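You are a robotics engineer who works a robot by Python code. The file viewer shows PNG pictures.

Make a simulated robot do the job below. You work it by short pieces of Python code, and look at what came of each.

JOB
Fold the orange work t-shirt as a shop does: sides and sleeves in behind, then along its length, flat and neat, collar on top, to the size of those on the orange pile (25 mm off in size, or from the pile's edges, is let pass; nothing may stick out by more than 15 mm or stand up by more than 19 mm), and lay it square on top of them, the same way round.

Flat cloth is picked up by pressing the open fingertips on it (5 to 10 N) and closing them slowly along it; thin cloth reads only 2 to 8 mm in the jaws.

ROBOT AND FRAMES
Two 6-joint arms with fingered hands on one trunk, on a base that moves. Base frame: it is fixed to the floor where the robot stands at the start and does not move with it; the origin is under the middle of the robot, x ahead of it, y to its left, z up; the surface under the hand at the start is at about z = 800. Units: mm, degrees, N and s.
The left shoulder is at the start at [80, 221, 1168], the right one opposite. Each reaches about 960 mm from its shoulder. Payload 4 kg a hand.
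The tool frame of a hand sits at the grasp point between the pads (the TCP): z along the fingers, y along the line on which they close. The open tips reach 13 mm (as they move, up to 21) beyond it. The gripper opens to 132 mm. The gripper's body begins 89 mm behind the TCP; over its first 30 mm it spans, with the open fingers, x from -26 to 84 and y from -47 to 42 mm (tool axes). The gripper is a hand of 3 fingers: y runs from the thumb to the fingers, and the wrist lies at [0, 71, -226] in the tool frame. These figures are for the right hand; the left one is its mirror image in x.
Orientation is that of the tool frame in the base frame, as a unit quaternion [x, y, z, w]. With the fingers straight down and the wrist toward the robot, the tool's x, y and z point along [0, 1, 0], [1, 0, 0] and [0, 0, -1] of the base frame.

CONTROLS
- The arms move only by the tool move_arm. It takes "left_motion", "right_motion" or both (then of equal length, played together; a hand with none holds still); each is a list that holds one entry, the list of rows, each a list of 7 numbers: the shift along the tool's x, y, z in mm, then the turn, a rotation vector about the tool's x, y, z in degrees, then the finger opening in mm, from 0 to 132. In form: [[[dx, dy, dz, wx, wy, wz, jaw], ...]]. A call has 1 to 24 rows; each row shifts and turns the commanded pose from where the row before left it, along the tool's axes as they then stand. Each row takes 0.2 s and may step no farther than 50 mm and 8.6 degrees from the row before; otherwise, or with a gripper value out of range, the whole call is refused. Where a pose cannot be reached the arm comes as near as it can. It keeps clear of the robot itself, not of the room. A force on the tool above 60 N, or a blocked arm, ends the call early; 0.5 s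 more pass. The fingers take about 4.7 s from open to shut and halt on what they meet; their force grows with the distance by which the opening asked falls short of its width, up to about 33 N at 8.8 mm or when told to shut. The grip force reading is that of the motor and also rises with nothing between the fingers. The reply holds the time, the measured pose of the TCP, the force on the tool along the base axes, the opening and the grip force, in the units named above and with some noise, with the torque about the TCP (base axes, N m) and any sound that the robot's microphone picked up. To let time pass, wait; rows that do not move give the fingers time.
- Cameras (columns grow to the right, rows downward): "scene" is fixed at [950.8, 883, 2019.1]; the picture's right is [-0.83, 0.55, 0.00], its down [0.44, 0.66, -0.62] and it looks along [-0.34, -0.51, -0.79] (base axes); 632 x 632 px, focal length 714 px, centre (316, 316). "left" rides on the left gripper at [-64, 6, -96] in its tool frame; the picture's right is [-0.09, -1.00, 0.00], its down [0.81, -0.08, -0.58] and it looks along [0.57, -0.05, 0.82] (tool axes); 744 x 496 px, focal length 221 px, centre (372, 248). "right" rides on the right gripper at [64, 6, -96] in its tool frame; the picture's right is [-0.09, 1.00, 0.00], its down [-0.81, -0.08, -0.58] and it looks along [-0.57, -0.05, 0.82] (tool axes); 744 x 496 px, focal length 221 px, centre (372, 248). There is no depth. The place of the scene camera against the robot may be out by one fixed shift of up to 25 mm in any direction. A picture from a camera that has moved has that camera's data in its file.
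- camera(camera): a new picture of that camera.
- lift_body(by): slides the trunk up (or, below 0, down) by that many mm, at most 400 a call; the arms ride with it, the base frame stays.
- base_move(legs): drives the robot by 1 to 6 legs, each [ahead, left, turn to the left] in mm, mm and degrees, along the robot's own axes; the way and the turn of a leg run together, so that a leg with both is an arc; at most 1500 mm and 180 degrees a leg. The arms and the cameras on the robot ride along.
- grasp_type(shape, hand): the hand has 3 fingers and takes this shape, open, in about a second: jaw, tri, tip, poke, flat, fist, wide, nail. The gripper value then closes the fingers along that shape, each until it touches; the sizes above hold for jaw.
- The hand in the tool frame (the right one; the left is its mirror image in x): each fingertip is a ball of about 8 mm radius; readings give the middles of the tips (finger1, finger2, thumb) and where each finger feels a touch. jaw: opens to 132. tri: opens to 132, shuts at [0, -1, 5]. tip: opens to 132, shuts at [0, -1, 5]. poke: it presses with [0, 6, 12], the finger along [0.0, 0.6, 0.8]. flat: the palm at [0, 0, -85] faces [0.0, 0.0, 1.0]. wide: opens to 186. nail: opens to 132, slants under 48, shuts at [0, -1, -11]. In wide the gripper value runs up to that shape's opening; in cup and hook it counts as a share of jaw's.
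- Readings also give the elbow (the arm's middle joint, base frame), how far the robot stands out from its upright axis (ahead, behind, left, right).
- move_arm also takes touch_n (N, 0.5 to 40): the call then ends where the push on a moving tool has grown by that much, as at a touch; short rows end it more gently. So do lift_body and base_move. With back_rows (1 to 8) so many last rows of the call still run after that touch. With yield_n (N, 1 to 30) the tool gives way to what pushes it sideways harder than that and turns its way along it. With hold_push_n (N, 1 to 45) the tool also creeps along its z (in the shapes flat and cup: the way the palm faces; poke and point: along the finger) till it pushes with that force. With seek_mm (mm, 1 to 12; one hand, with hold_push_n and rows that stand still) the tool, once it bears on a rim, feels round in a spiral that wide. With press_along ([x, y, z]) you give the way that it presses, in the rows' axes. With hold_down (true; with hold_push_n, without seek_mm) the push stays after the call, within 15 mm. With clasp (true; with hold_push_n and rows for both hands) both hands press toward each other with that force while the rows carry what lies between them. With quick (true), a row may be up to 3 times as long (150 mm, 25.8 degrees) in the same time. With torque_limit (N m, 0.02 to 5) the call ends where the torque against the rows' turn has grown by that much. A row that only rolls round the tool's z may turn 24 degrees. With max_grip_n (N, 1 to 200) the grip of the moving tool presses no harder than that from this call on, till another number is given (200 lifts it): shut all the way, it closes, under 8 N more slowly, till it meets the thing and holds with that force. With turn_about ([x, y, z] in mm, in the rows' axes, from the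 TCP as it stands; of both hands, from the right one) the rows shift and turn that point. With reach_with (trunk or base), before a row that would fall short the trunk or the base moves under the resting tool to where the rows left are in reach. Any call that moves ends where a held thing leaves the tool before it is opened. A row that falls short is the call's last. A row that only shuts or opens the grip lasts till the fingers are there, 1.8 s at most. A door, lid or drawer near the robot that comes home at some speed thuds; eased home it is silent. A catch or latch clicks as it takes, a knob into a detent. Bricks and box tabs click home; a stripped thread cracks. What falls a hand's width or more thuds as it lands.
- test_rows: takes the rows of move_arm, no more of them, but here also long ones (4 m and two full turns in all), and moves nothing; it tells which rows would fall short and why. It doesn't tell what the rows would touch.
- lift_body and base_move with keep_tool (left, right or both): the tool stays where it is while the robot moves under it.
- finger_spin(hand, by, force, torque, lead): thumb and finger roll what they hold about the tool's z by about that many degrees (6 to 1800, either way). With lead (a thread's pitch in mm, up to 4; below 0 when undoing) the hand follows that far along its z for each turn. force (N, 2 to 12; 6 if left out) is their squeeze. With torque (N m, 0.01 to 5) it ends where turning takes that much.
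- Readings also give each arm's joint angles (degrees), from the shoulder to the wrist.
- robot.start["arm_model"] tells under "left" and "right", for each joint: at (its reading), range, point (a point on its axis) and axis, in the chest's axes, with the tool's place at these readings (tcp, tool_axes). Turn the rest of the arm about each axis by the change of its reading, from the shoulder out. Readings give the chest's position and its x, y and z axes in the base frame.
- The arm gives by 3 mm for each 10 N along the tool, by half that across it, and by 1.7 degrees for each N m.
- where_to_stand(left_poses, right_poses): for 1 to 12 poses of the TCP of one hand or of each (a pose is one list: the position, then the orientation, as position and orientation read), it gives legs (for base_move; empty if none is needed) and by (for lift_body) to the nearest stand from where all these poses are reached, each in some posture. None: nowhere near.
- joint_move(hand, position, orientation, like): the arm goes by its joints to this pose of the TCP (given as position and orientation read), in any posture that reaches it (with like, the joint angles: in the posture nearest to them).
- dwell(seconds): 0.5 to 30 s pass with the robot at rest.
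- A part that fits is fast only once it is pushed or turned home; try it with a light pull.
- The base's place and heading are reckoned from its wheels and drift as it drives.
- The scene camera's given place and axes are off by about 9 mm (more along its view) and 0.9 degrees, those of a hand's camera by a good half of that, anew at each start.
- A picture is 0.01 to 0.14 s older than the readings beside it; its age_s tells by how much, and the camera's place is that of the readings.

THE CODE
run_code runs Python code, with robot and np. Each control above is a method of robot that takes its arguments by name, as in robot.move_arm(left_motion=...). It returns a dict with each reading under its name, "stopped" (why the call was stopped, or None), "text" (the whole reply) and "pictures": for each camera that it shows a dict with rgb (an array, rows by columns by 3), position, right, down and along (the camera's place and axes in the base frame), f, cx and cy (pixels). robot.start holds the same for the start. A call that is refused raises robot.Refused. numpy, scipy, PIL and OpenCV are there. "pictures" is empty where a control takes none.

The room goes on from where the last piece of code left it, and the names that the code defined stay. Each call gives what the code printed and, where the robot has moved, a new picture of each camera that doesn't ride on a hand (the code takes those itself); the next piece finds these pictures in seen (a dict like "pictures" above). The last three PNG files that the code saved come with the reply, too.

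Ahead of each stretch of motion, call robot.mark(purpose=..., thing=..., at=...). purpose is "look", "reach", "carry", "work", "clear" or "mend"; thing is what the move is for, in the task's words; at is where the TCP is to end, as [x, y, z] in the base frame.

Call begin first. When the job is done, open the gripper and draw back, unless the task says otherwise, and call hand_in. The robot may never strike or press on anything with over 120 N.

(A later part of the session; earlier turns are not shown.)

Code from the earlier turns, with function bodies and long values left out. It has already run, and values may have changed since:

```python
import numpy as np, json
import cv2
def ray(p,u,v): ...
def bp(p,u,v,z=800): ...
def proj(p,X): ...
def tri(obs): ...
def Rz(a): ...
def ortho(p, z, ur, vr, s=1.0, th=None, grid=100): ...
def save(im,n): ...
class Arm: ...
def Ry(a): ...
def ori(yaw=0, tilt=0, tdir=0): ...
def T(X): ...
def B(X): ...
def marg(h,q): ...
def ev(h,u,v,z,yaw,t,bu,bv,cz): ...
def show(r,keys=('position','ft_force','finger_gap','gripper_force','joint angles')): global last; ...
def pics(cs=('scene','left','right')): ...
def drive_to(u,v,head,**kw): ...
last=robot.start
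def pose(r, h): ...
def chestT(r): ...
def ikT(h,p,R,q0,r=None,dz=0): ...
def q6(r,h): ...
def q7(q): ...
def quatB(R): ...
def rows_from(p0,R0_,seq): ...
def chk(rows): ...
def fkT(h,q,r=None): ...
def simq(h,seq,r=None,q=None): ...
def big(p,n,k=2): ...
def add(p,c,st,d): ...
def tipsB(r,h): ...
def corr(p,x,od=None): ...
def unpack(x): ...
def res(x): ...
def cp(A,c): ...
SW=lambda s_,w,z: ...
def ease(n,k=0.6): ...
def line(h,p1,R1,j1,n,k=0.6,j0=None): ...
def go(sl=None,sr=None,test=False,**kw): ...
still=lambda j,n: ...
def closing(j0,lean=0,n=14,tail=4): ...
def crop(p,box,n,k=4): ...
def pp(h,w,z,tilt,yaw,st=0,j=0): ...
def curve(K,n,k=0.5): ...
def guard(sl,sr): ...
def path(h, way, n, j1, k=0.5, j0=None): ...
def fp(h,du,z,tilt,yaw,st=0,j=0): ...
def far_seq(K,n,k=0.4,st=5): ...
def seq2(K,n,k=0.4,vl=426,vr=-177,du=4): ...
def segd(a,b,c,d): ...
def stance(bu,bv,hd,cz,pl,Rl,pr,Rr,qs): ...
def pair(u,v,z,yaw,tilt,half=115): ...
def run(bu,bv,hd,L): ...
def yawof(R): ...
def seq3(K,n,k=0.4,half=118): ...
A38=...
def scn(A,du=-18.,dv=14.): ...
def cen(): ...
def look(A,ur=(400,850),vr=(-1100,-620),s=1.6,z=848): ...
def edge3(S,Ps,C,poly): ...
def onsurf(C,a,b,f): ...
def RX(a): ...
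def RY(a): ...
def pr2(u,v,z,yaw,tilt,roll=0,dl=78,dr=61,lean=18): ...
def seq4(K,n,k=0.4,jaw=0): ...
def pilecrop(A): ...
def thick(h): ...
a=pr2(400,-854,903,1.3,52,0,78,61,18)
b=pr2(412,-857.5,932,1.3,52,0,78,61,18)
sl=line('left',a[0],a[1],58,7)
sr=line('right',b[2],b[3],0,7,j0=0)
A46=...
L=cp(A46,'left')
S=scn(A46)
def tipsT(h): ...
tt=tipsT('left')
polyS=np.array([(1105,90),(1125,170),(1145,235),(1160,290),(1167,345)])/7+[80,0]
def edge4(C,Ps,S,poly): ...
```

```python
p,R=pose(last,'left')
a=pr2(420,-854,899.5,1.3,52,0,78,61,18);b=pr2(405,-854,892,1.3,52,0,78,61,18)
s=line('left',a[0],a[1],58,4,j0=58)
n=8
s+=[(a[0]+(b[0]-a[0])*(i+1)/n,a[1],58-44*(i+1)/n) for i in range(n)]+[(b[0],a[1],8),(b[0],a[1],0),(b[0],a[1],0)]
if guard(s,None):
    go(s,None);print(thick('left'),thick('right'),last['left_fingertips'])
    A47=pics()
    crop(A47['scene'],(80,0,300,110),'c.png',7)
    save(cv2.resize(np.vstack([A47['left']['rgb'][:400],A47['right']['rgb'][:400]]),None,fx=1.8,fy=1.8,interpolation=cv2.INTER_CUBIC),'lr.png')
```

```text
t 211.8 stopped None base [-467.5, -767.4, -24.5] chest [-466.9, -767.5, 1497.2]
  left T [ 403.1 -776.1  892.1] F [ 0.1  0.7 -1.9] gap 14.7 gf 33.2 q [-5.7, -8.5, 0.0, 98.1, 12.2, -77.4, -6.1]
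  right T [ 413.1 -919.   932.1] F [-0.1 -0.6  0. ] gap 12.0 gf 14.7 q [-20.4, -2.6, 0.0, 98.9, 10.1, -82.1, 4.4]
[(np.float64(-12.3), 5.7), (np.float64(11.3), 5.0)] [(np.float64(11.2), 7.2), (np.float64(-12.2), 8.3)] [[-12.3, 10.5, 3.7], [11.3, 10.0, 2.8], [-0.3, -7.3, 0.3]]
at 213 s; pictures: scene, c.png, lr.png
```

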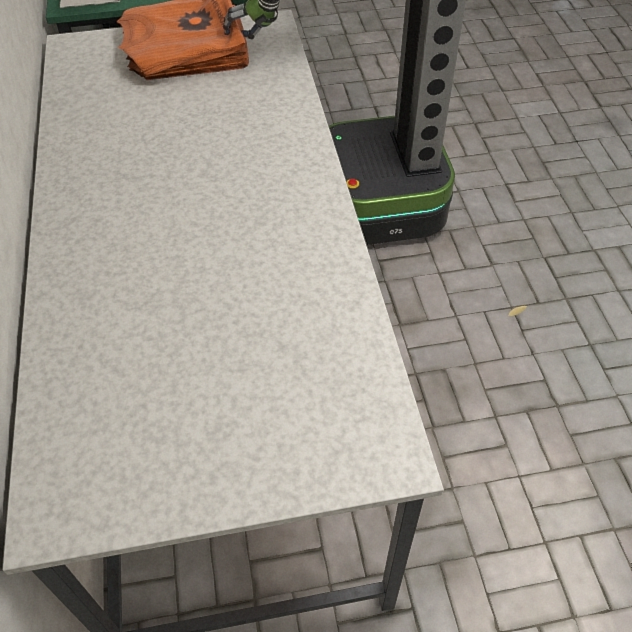

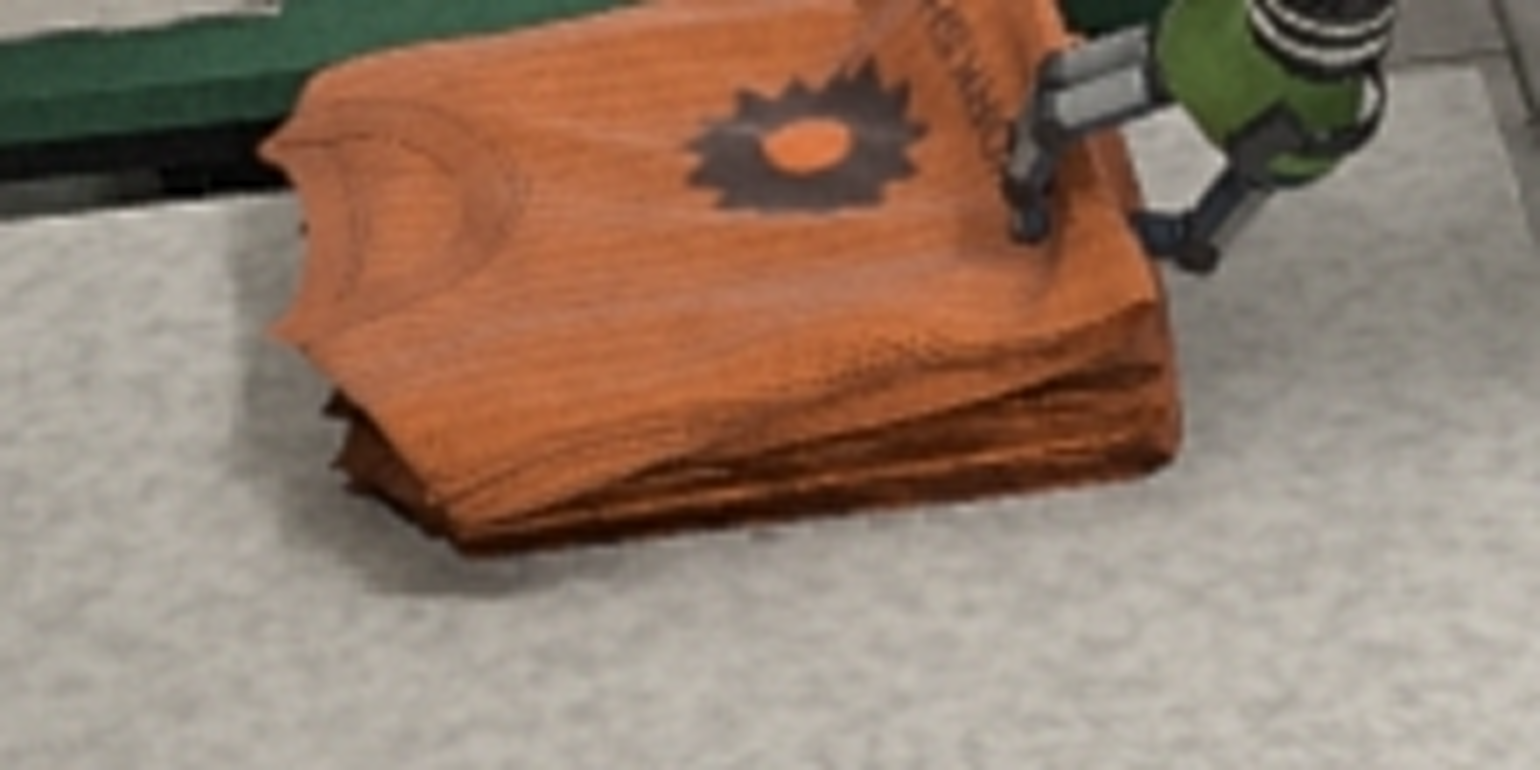

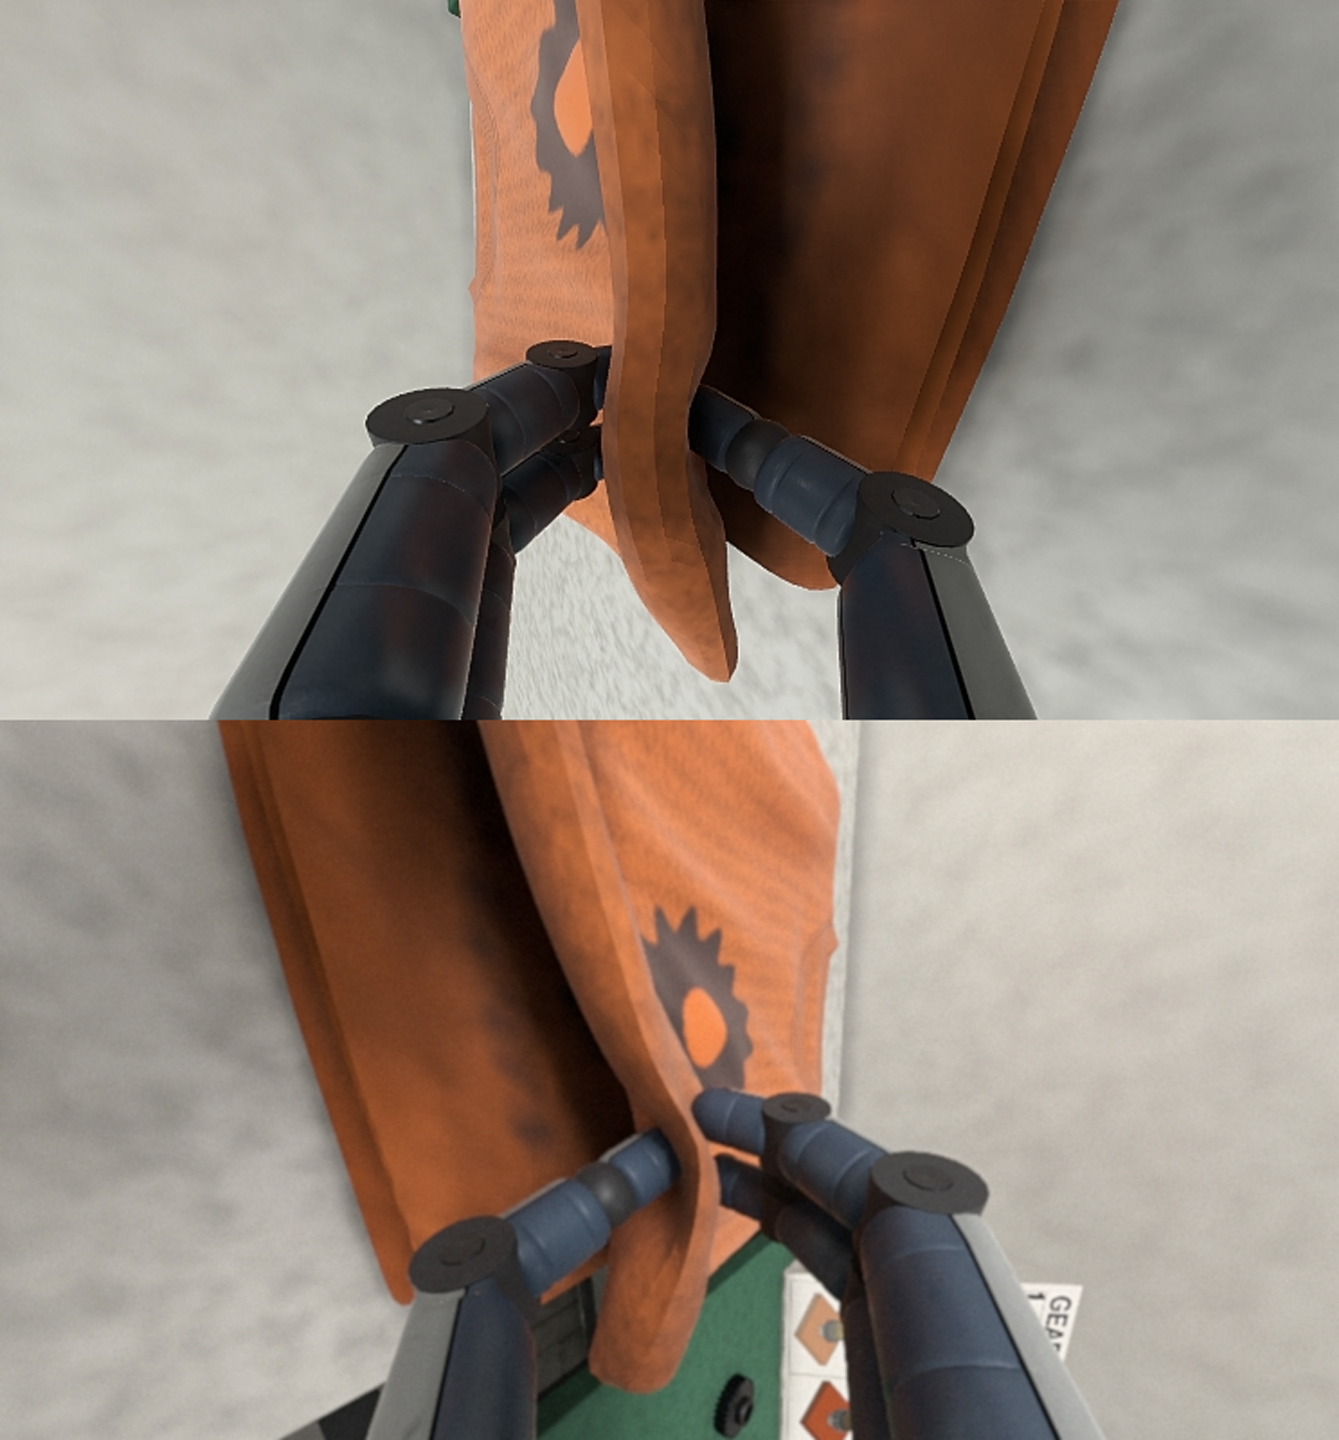

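```python
a=pr2(427,-854,930,1.3,52,0,78,61,18);b=pr2(399,-859,903,1.3,52,0,78,61,18)
sl=line('left',a[0],a[1],0,8,j0=0);sr=line('right',b[2],b[3],58,8)
if guard(sl,sr):
    go(sl,sr);print(thick('left'))
    A48=pics()
    crop(A48['scene'],(80,0,300,110),'c.png',7)
    save(cv2.resize(np.vstack([A48['left']['rgb'][:400],A48['right']['rgb'][:400]]),None,fx=1.8,fy=1.8,interpolation=cv2.INTER_CUBIC),'lr.png')
    print(np.round(tipsT('right'),1))
```

```text
t 218.5 stopped None base [-467.5, -767.4, -24.5] chest [-466.9, -767.5, 1497.2]
  left T [ 425.1 -776.2  930.3] F [-0.2  1.1 -2.6] gap 14.7 gf 32.7 q [-5.3, -5.7, 0.0, 101.7, 12.1, -83.3, -5.2]
  right T [ 400.6 -920.   902.5] F [ 0.2 -0.3  1. ] gap 57.3 gf 0.1 q [-20.9, -4.2, 0.0, 95.6, 10.1, -77.2, 4.1]
[(np.float64(-12.3), 5.7), (np.float64(11.3), 5.0)]
[[ 422.8 -906.4  930.6]
 [ 429.8 -929.4  925.8]
 [ 380.  -919.1  870.3]]
at 219 s; pictures: scene, c.png, lr.png
```

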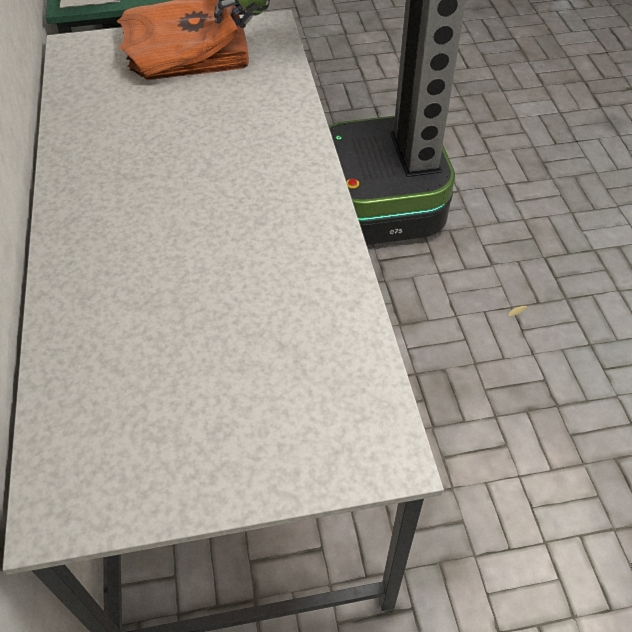

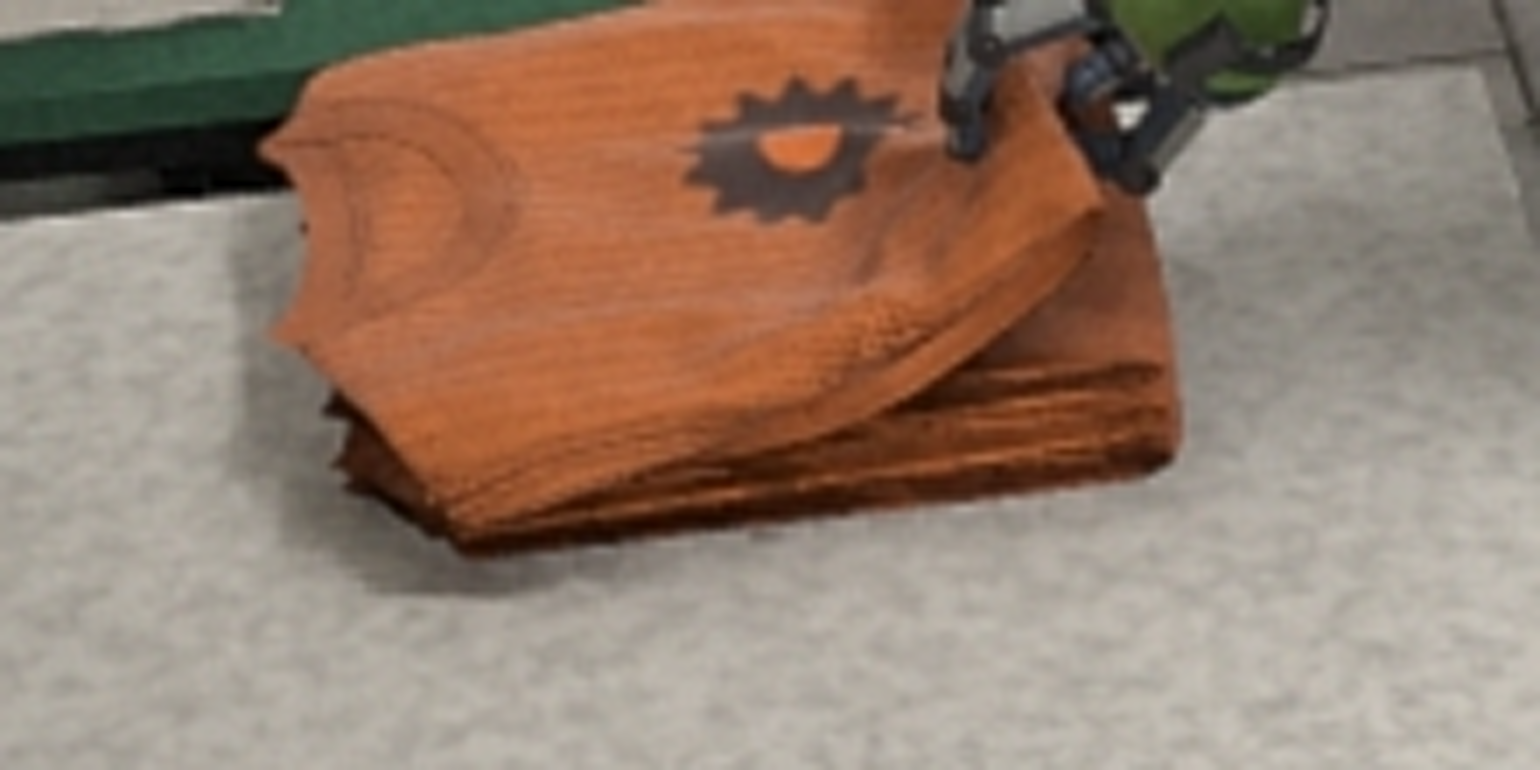

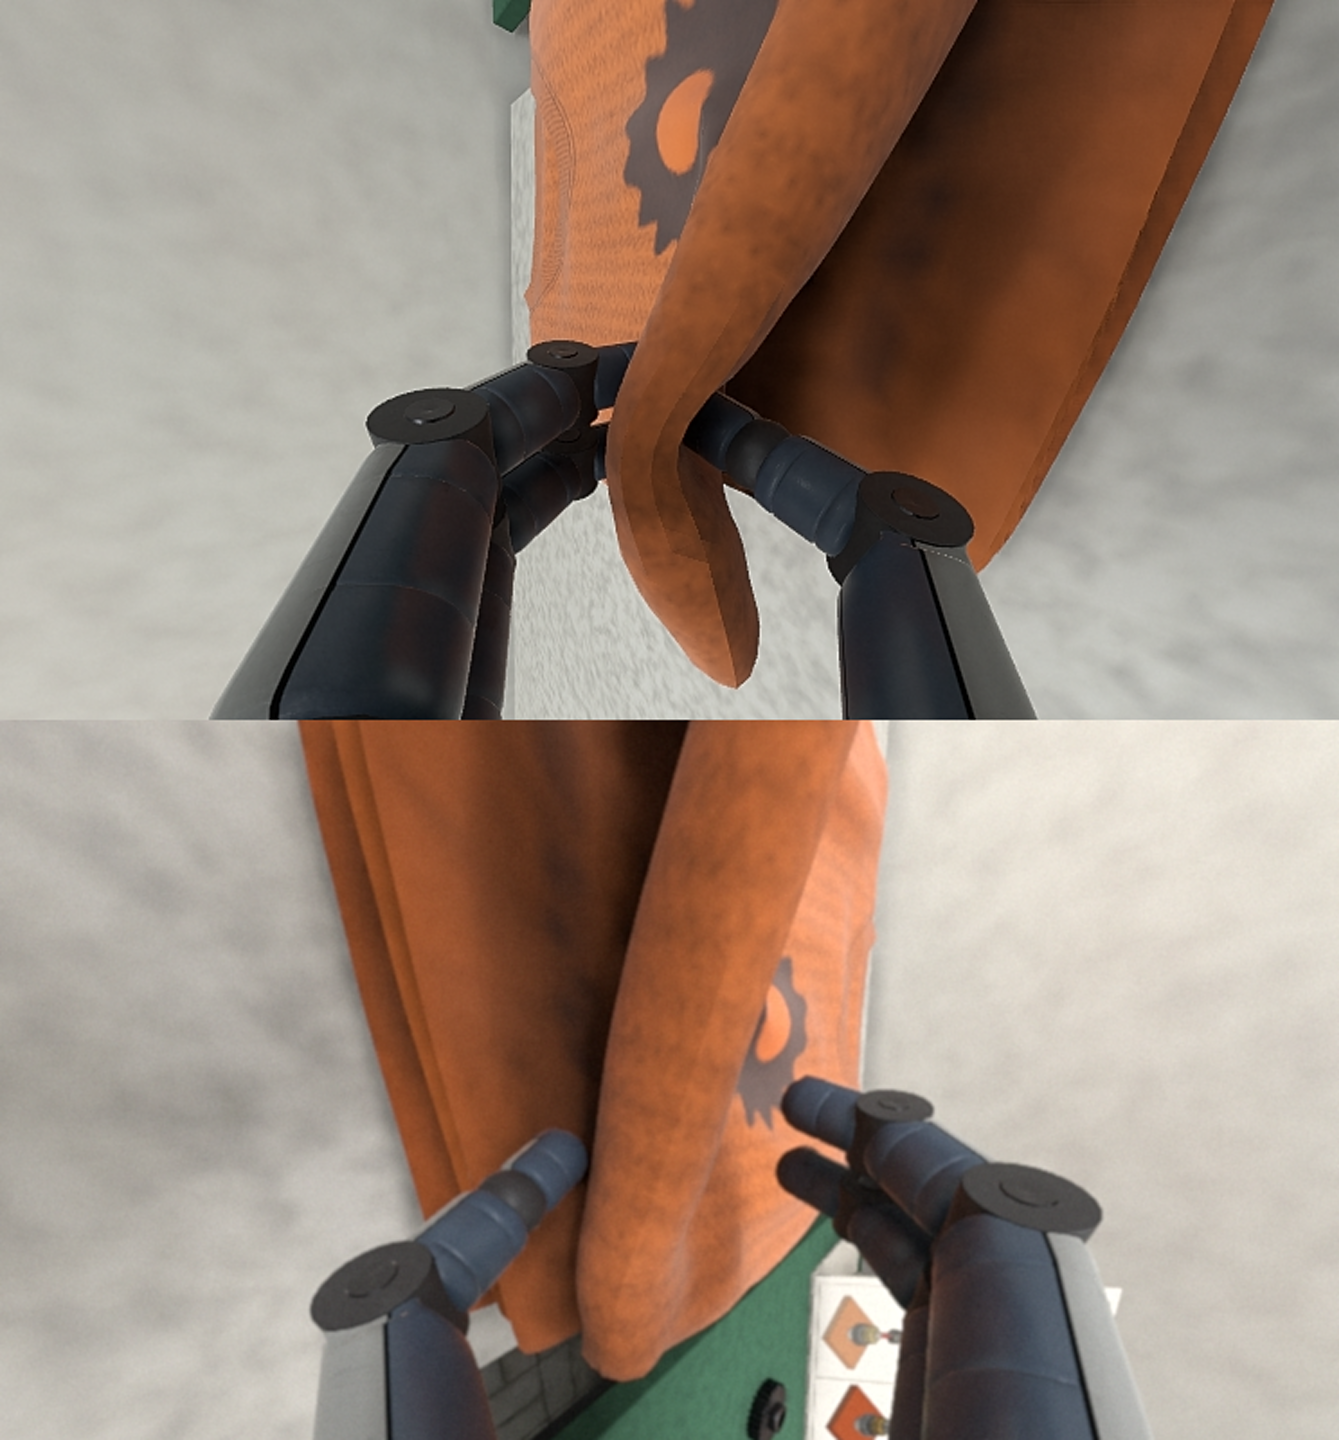

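```python
a=pr2(422,-859,899.5,1.3,52,0,78,61,18);b=pr2(406,-859,892,1.3,52,0,78,61,18)
s=line('right',a[2],a[3],58,4,j0=58)
n=8
s+=[(a[2]+(b[2]-a[2])*(i+1)/n,a[3],58-44*(i+1)/n) for i in range(n)]+[(b[2],a[3],8),(b[2],a[3],0),(b[2],a[3],0)]
if guard(None,s):
    go(None,s);print(thick('left'),thick('right'),last['right_fingertips'])
    A49=pics()
    crop(A49['scene'],(80,0,300,110),'c.png',7)
    save(cv2.resize(np.vstack([A49['left']['rgb'][:400],A49['right']['rgb'][:400]]),None,fx=1.8,fy=1.8,interpolation=cv2.INTER_CUBIC),'lr.png')
```

```text
t 222.0 stopped None base [-467.5, -767.4, -24.5] chest [-466.8, -767.6, 1497.2]
  left T [ 425.1 -776.   930.4] F [-0.3  0.7 -2.7] gap 14.7 gf 33.0 q [-5.3, -5.7, 0.0, 101.7, 12.1, -83.3, -5.2]
  right T [ 407.8 -919.2  892.5] F [ 0.7 -0.3  0.6] gap 15.0 gf 33.1 q [-20.9, -3.2, 0.0, 92.8, 9.8, -74.8, 4.2]
[(np.float64(-12.3), 5.7), (np.float64(11.3), 5.0)] [(np.float64(10.9), 7.0), (np.float64(-12.8), 7.9)] [[10.9, 10.1, 3.2], [-12.8, 10.8, 3.2], [-0.6, -9.7, 1.3]]
at 223 s; pictures: scene, c.png, lr.png
```

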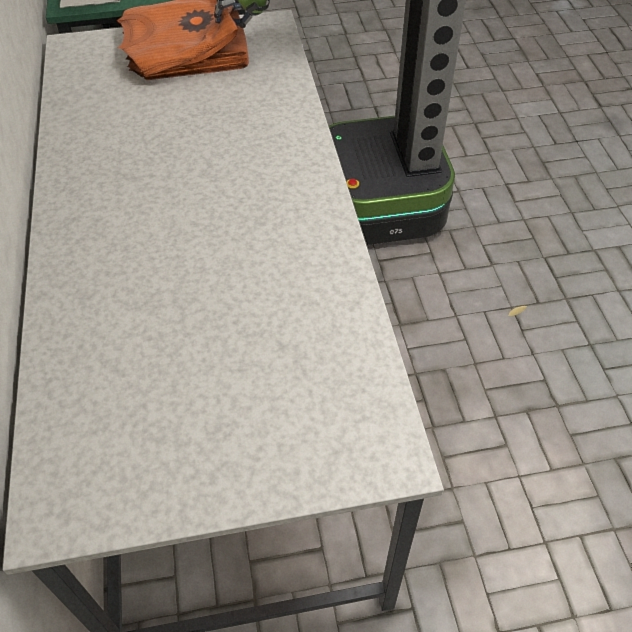

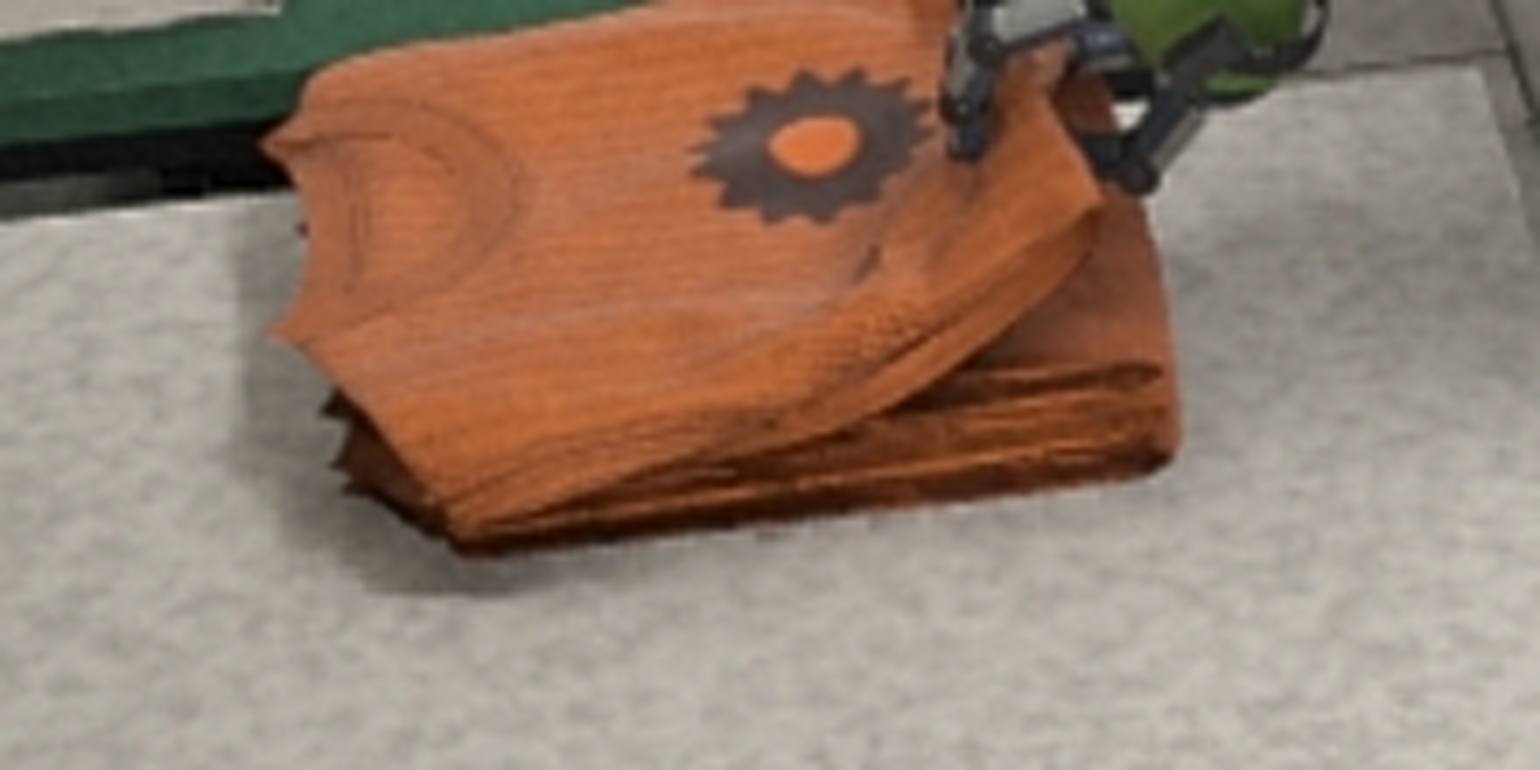

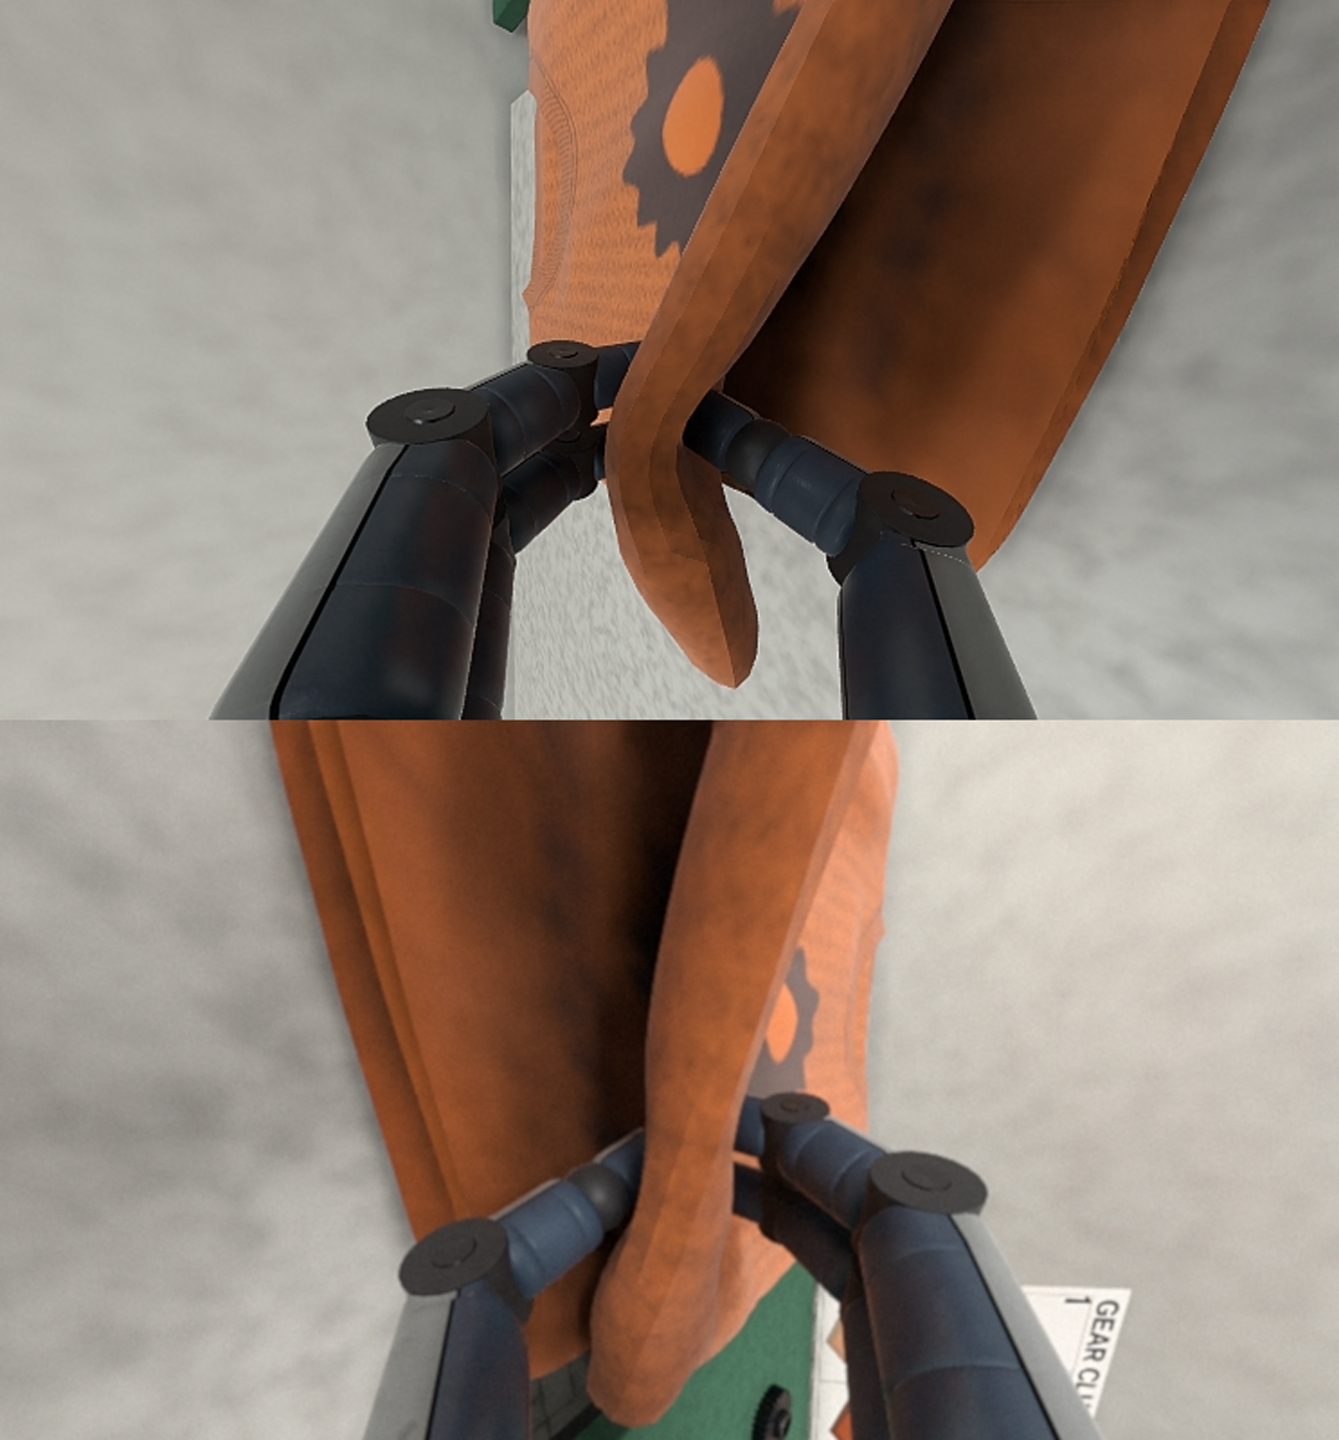

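```python
DL,DR=79,65
K=[(445,-856,950,1.3,52,0,DL,DR,18),(560,-854,1075,1.3,56,6,DL,DR,18),(680,-851,1175,1.3,60,13,DL,DR,18),(757,-850,1178,1.3,63,15,DL,DR,18)]
W=[pr2(*k) for k in K]
sl=path('left',[(w[0],w[1]) for w in W],22,0,k=0.4,j0=0);sr=path('right',[(w[2],w[3]) for w in W],22,0,k=0.4,j0=0)
# keep the two hands in step: spacing along the way
print([round(float(np.linalg.norm(a[0]-b[0]))) for a,b in zip(sl,sr)])
pl,Rl_=pose(last,'left');pr,Rr_=pose(last,'right')
base=seq4([((pl[0]+pr[0])/2,-856,(pl[2]+pr[2])/2,1.3,52,0,DL,DR,18)]+K,22,k=0.4)
w0=pr2((pl[0]+pr[0])/2,-856,(pl[2]+pr[2])/2,1.3,52,0,DL,DR,18)
f=np.clip(1-np.arange(1,23)/6,0,1)
sl=[(p+(pl-w0[0])*k,R,0) for (p,R,j),k in zip(base[0],f)];sr=[(p+(pr-w0[2])*k,R,0) for (p,R,j),k in zip(base[1],f)]
print([round(float(np.linalg.norm(a[0]-b[0]))) for a,b in zip(sl,sr)],[a[0].round().tolist() for a in sl[:6]])
if guard(sl,sr):
    robot.mark(purpose='mend',thing='orange work t-shirt',at=[float(x) for x in B([757,-850,1178])])
    go(sl,sr);print(thick('left'),thick('right'))
    A50=pics(); look(A50,ur=(500,950))
```

```text
[149, 148, 148, 148, 148, 148, 147, 147, 146, 146, 146, 146, 145, 145, 145, 144, 144, 144, 144, 144, 144, 144]
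[147, 146, 145, 144, 144, 144, 144, 144, 144, 144, 144, 144, 144, 144, 144, 144, 144, 144, 144, 144, 144, 144] [[431.0, -776.0, 938.0], [439.0, -776.0, 948.0], [448.0, -777.0, 958.0], [458.0, -777.0, 970.0], [469.0, -777.0, 982.0], [482.0, -777.0, 995.0]]
t 230.1 stopped None base [-467.5, -767.4, -24.5] chest [-463.2, -768.9, 1497.2]
  left T [ 755.7 -771.1 1177.8] F [-0.7  1.6 -3.8] gap 14.7 gf 33.4 q [1.7, 46.0, 0.0, 59.3, 27.5, -82.0, -8.8]
  right T [ 759.3 -913.9 1176.3] F [-0.2 -0.4  0.3] gap 14.4 gf 33.2 q [-8.7, 51.6, 0.0, 48.6, 25.7, -75.4, -6.5]
[(np.float64(-12.3), 5.9), (np.float64(11.3), 4.9)] [(np.float64(10.9), 5.5), (np.float64(-12.8), 7.9)]
at 231 s; pictures: scene, o.png, c.png, lr.png
```

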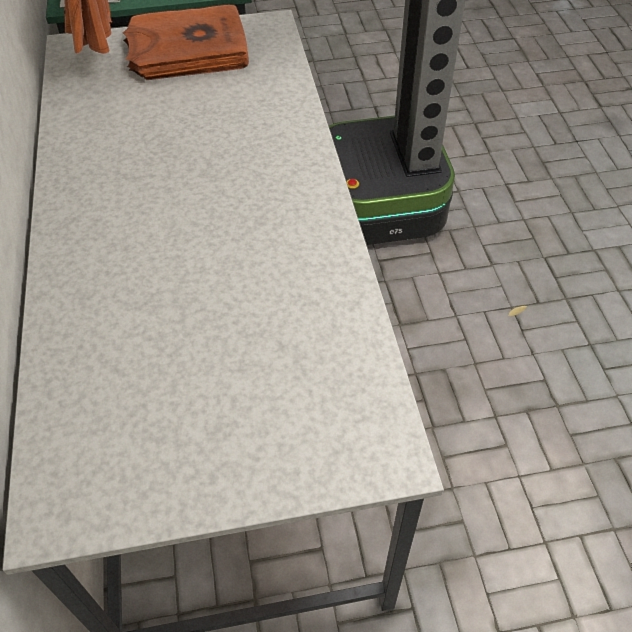

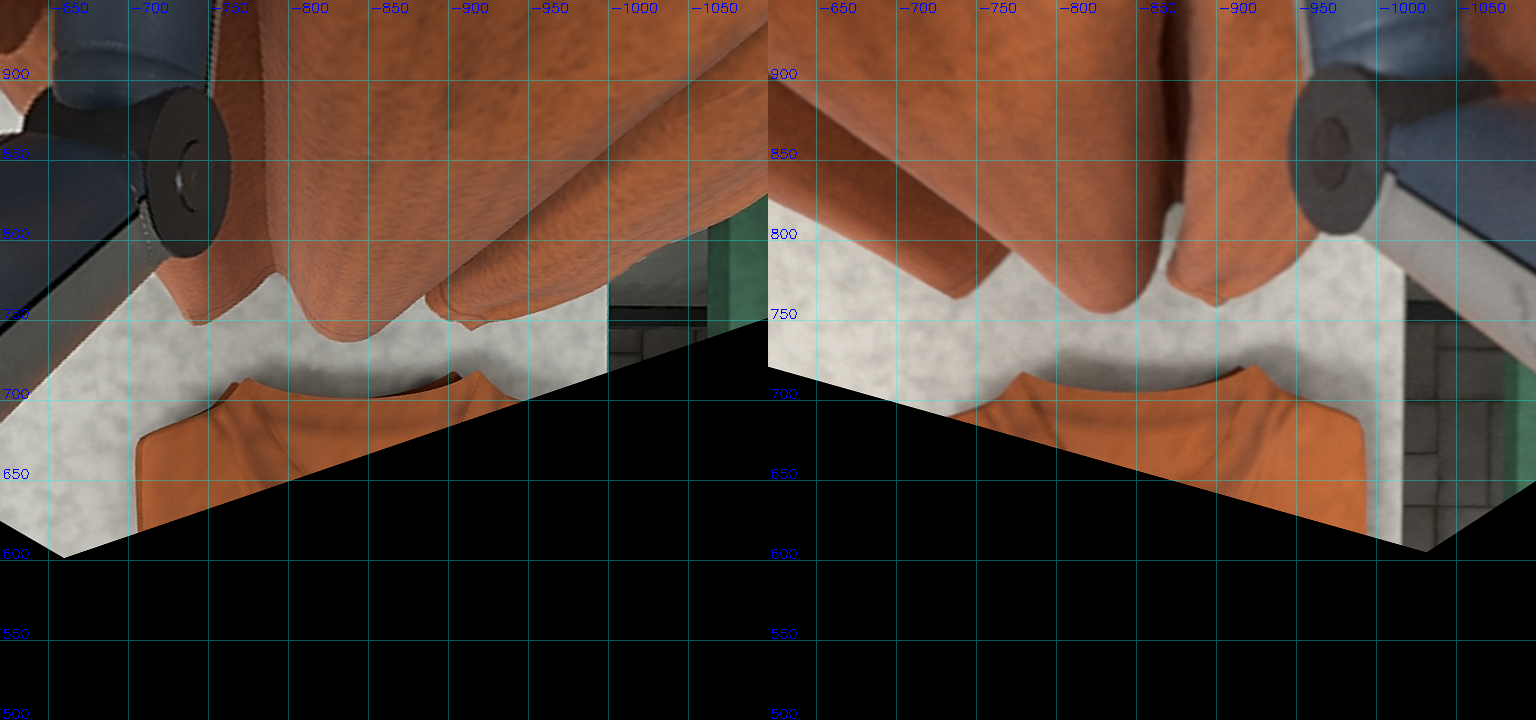

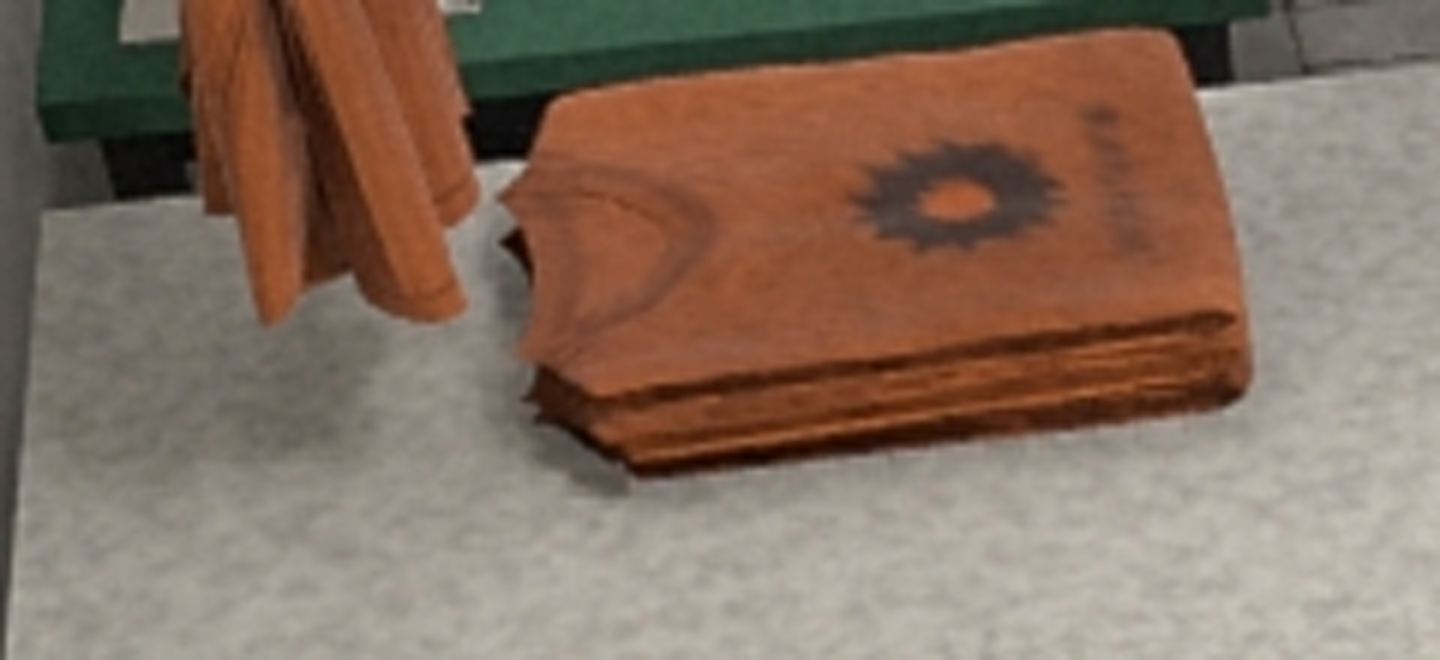

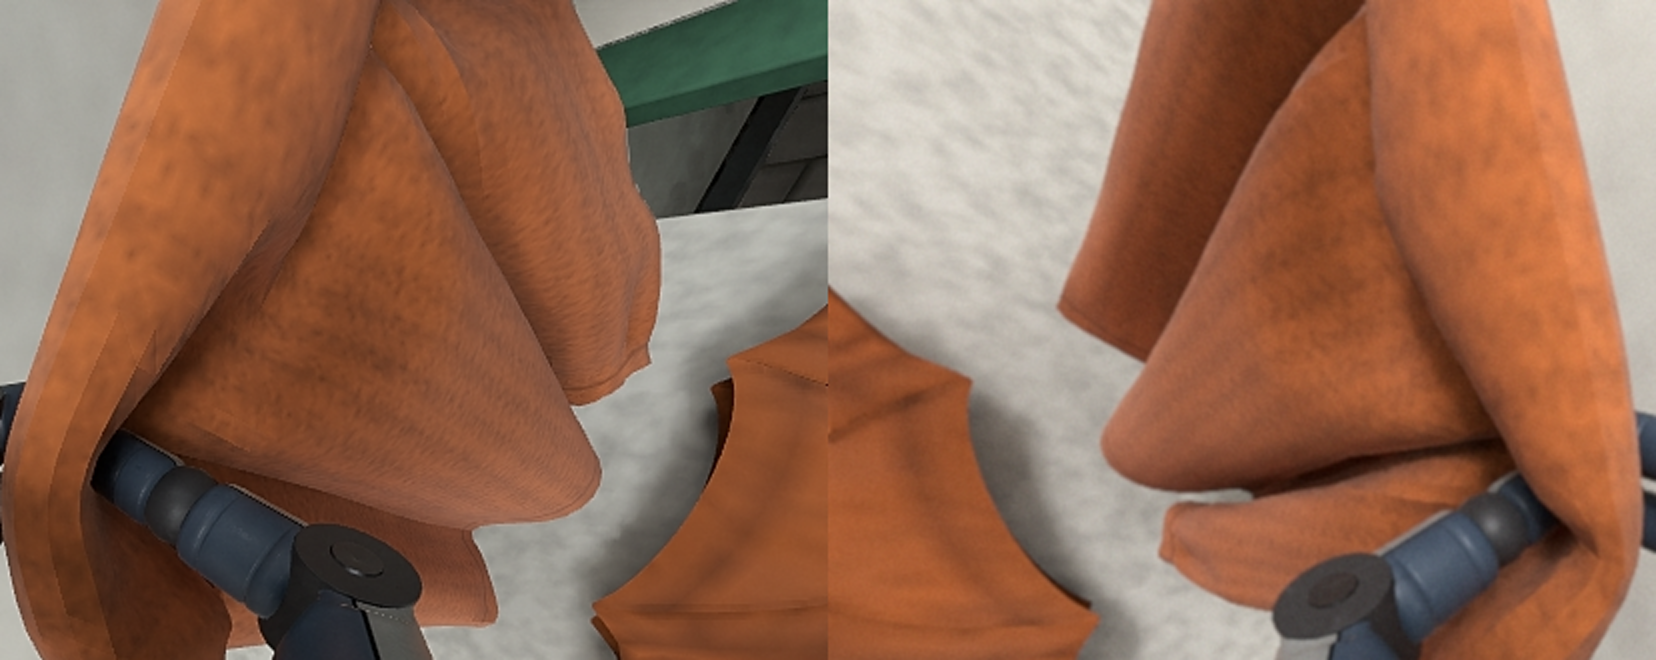

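```python
def sc(A,box=(55,0,135,85),k=9): return cv2.resize(A['scene']['rgb'][box[1]:box[3],box[0]:box[2]],None,fx=k,fy=k,interpolation=cv2.INTER_CUBIC)
save(np.hstack([sc(A38),sc(A50)]),'c.png')
big(A50['left'],'l.png');big(A50['right'],'r.png')
```

```text
at 231 s; pictures: c.png, l.png, r.png
```

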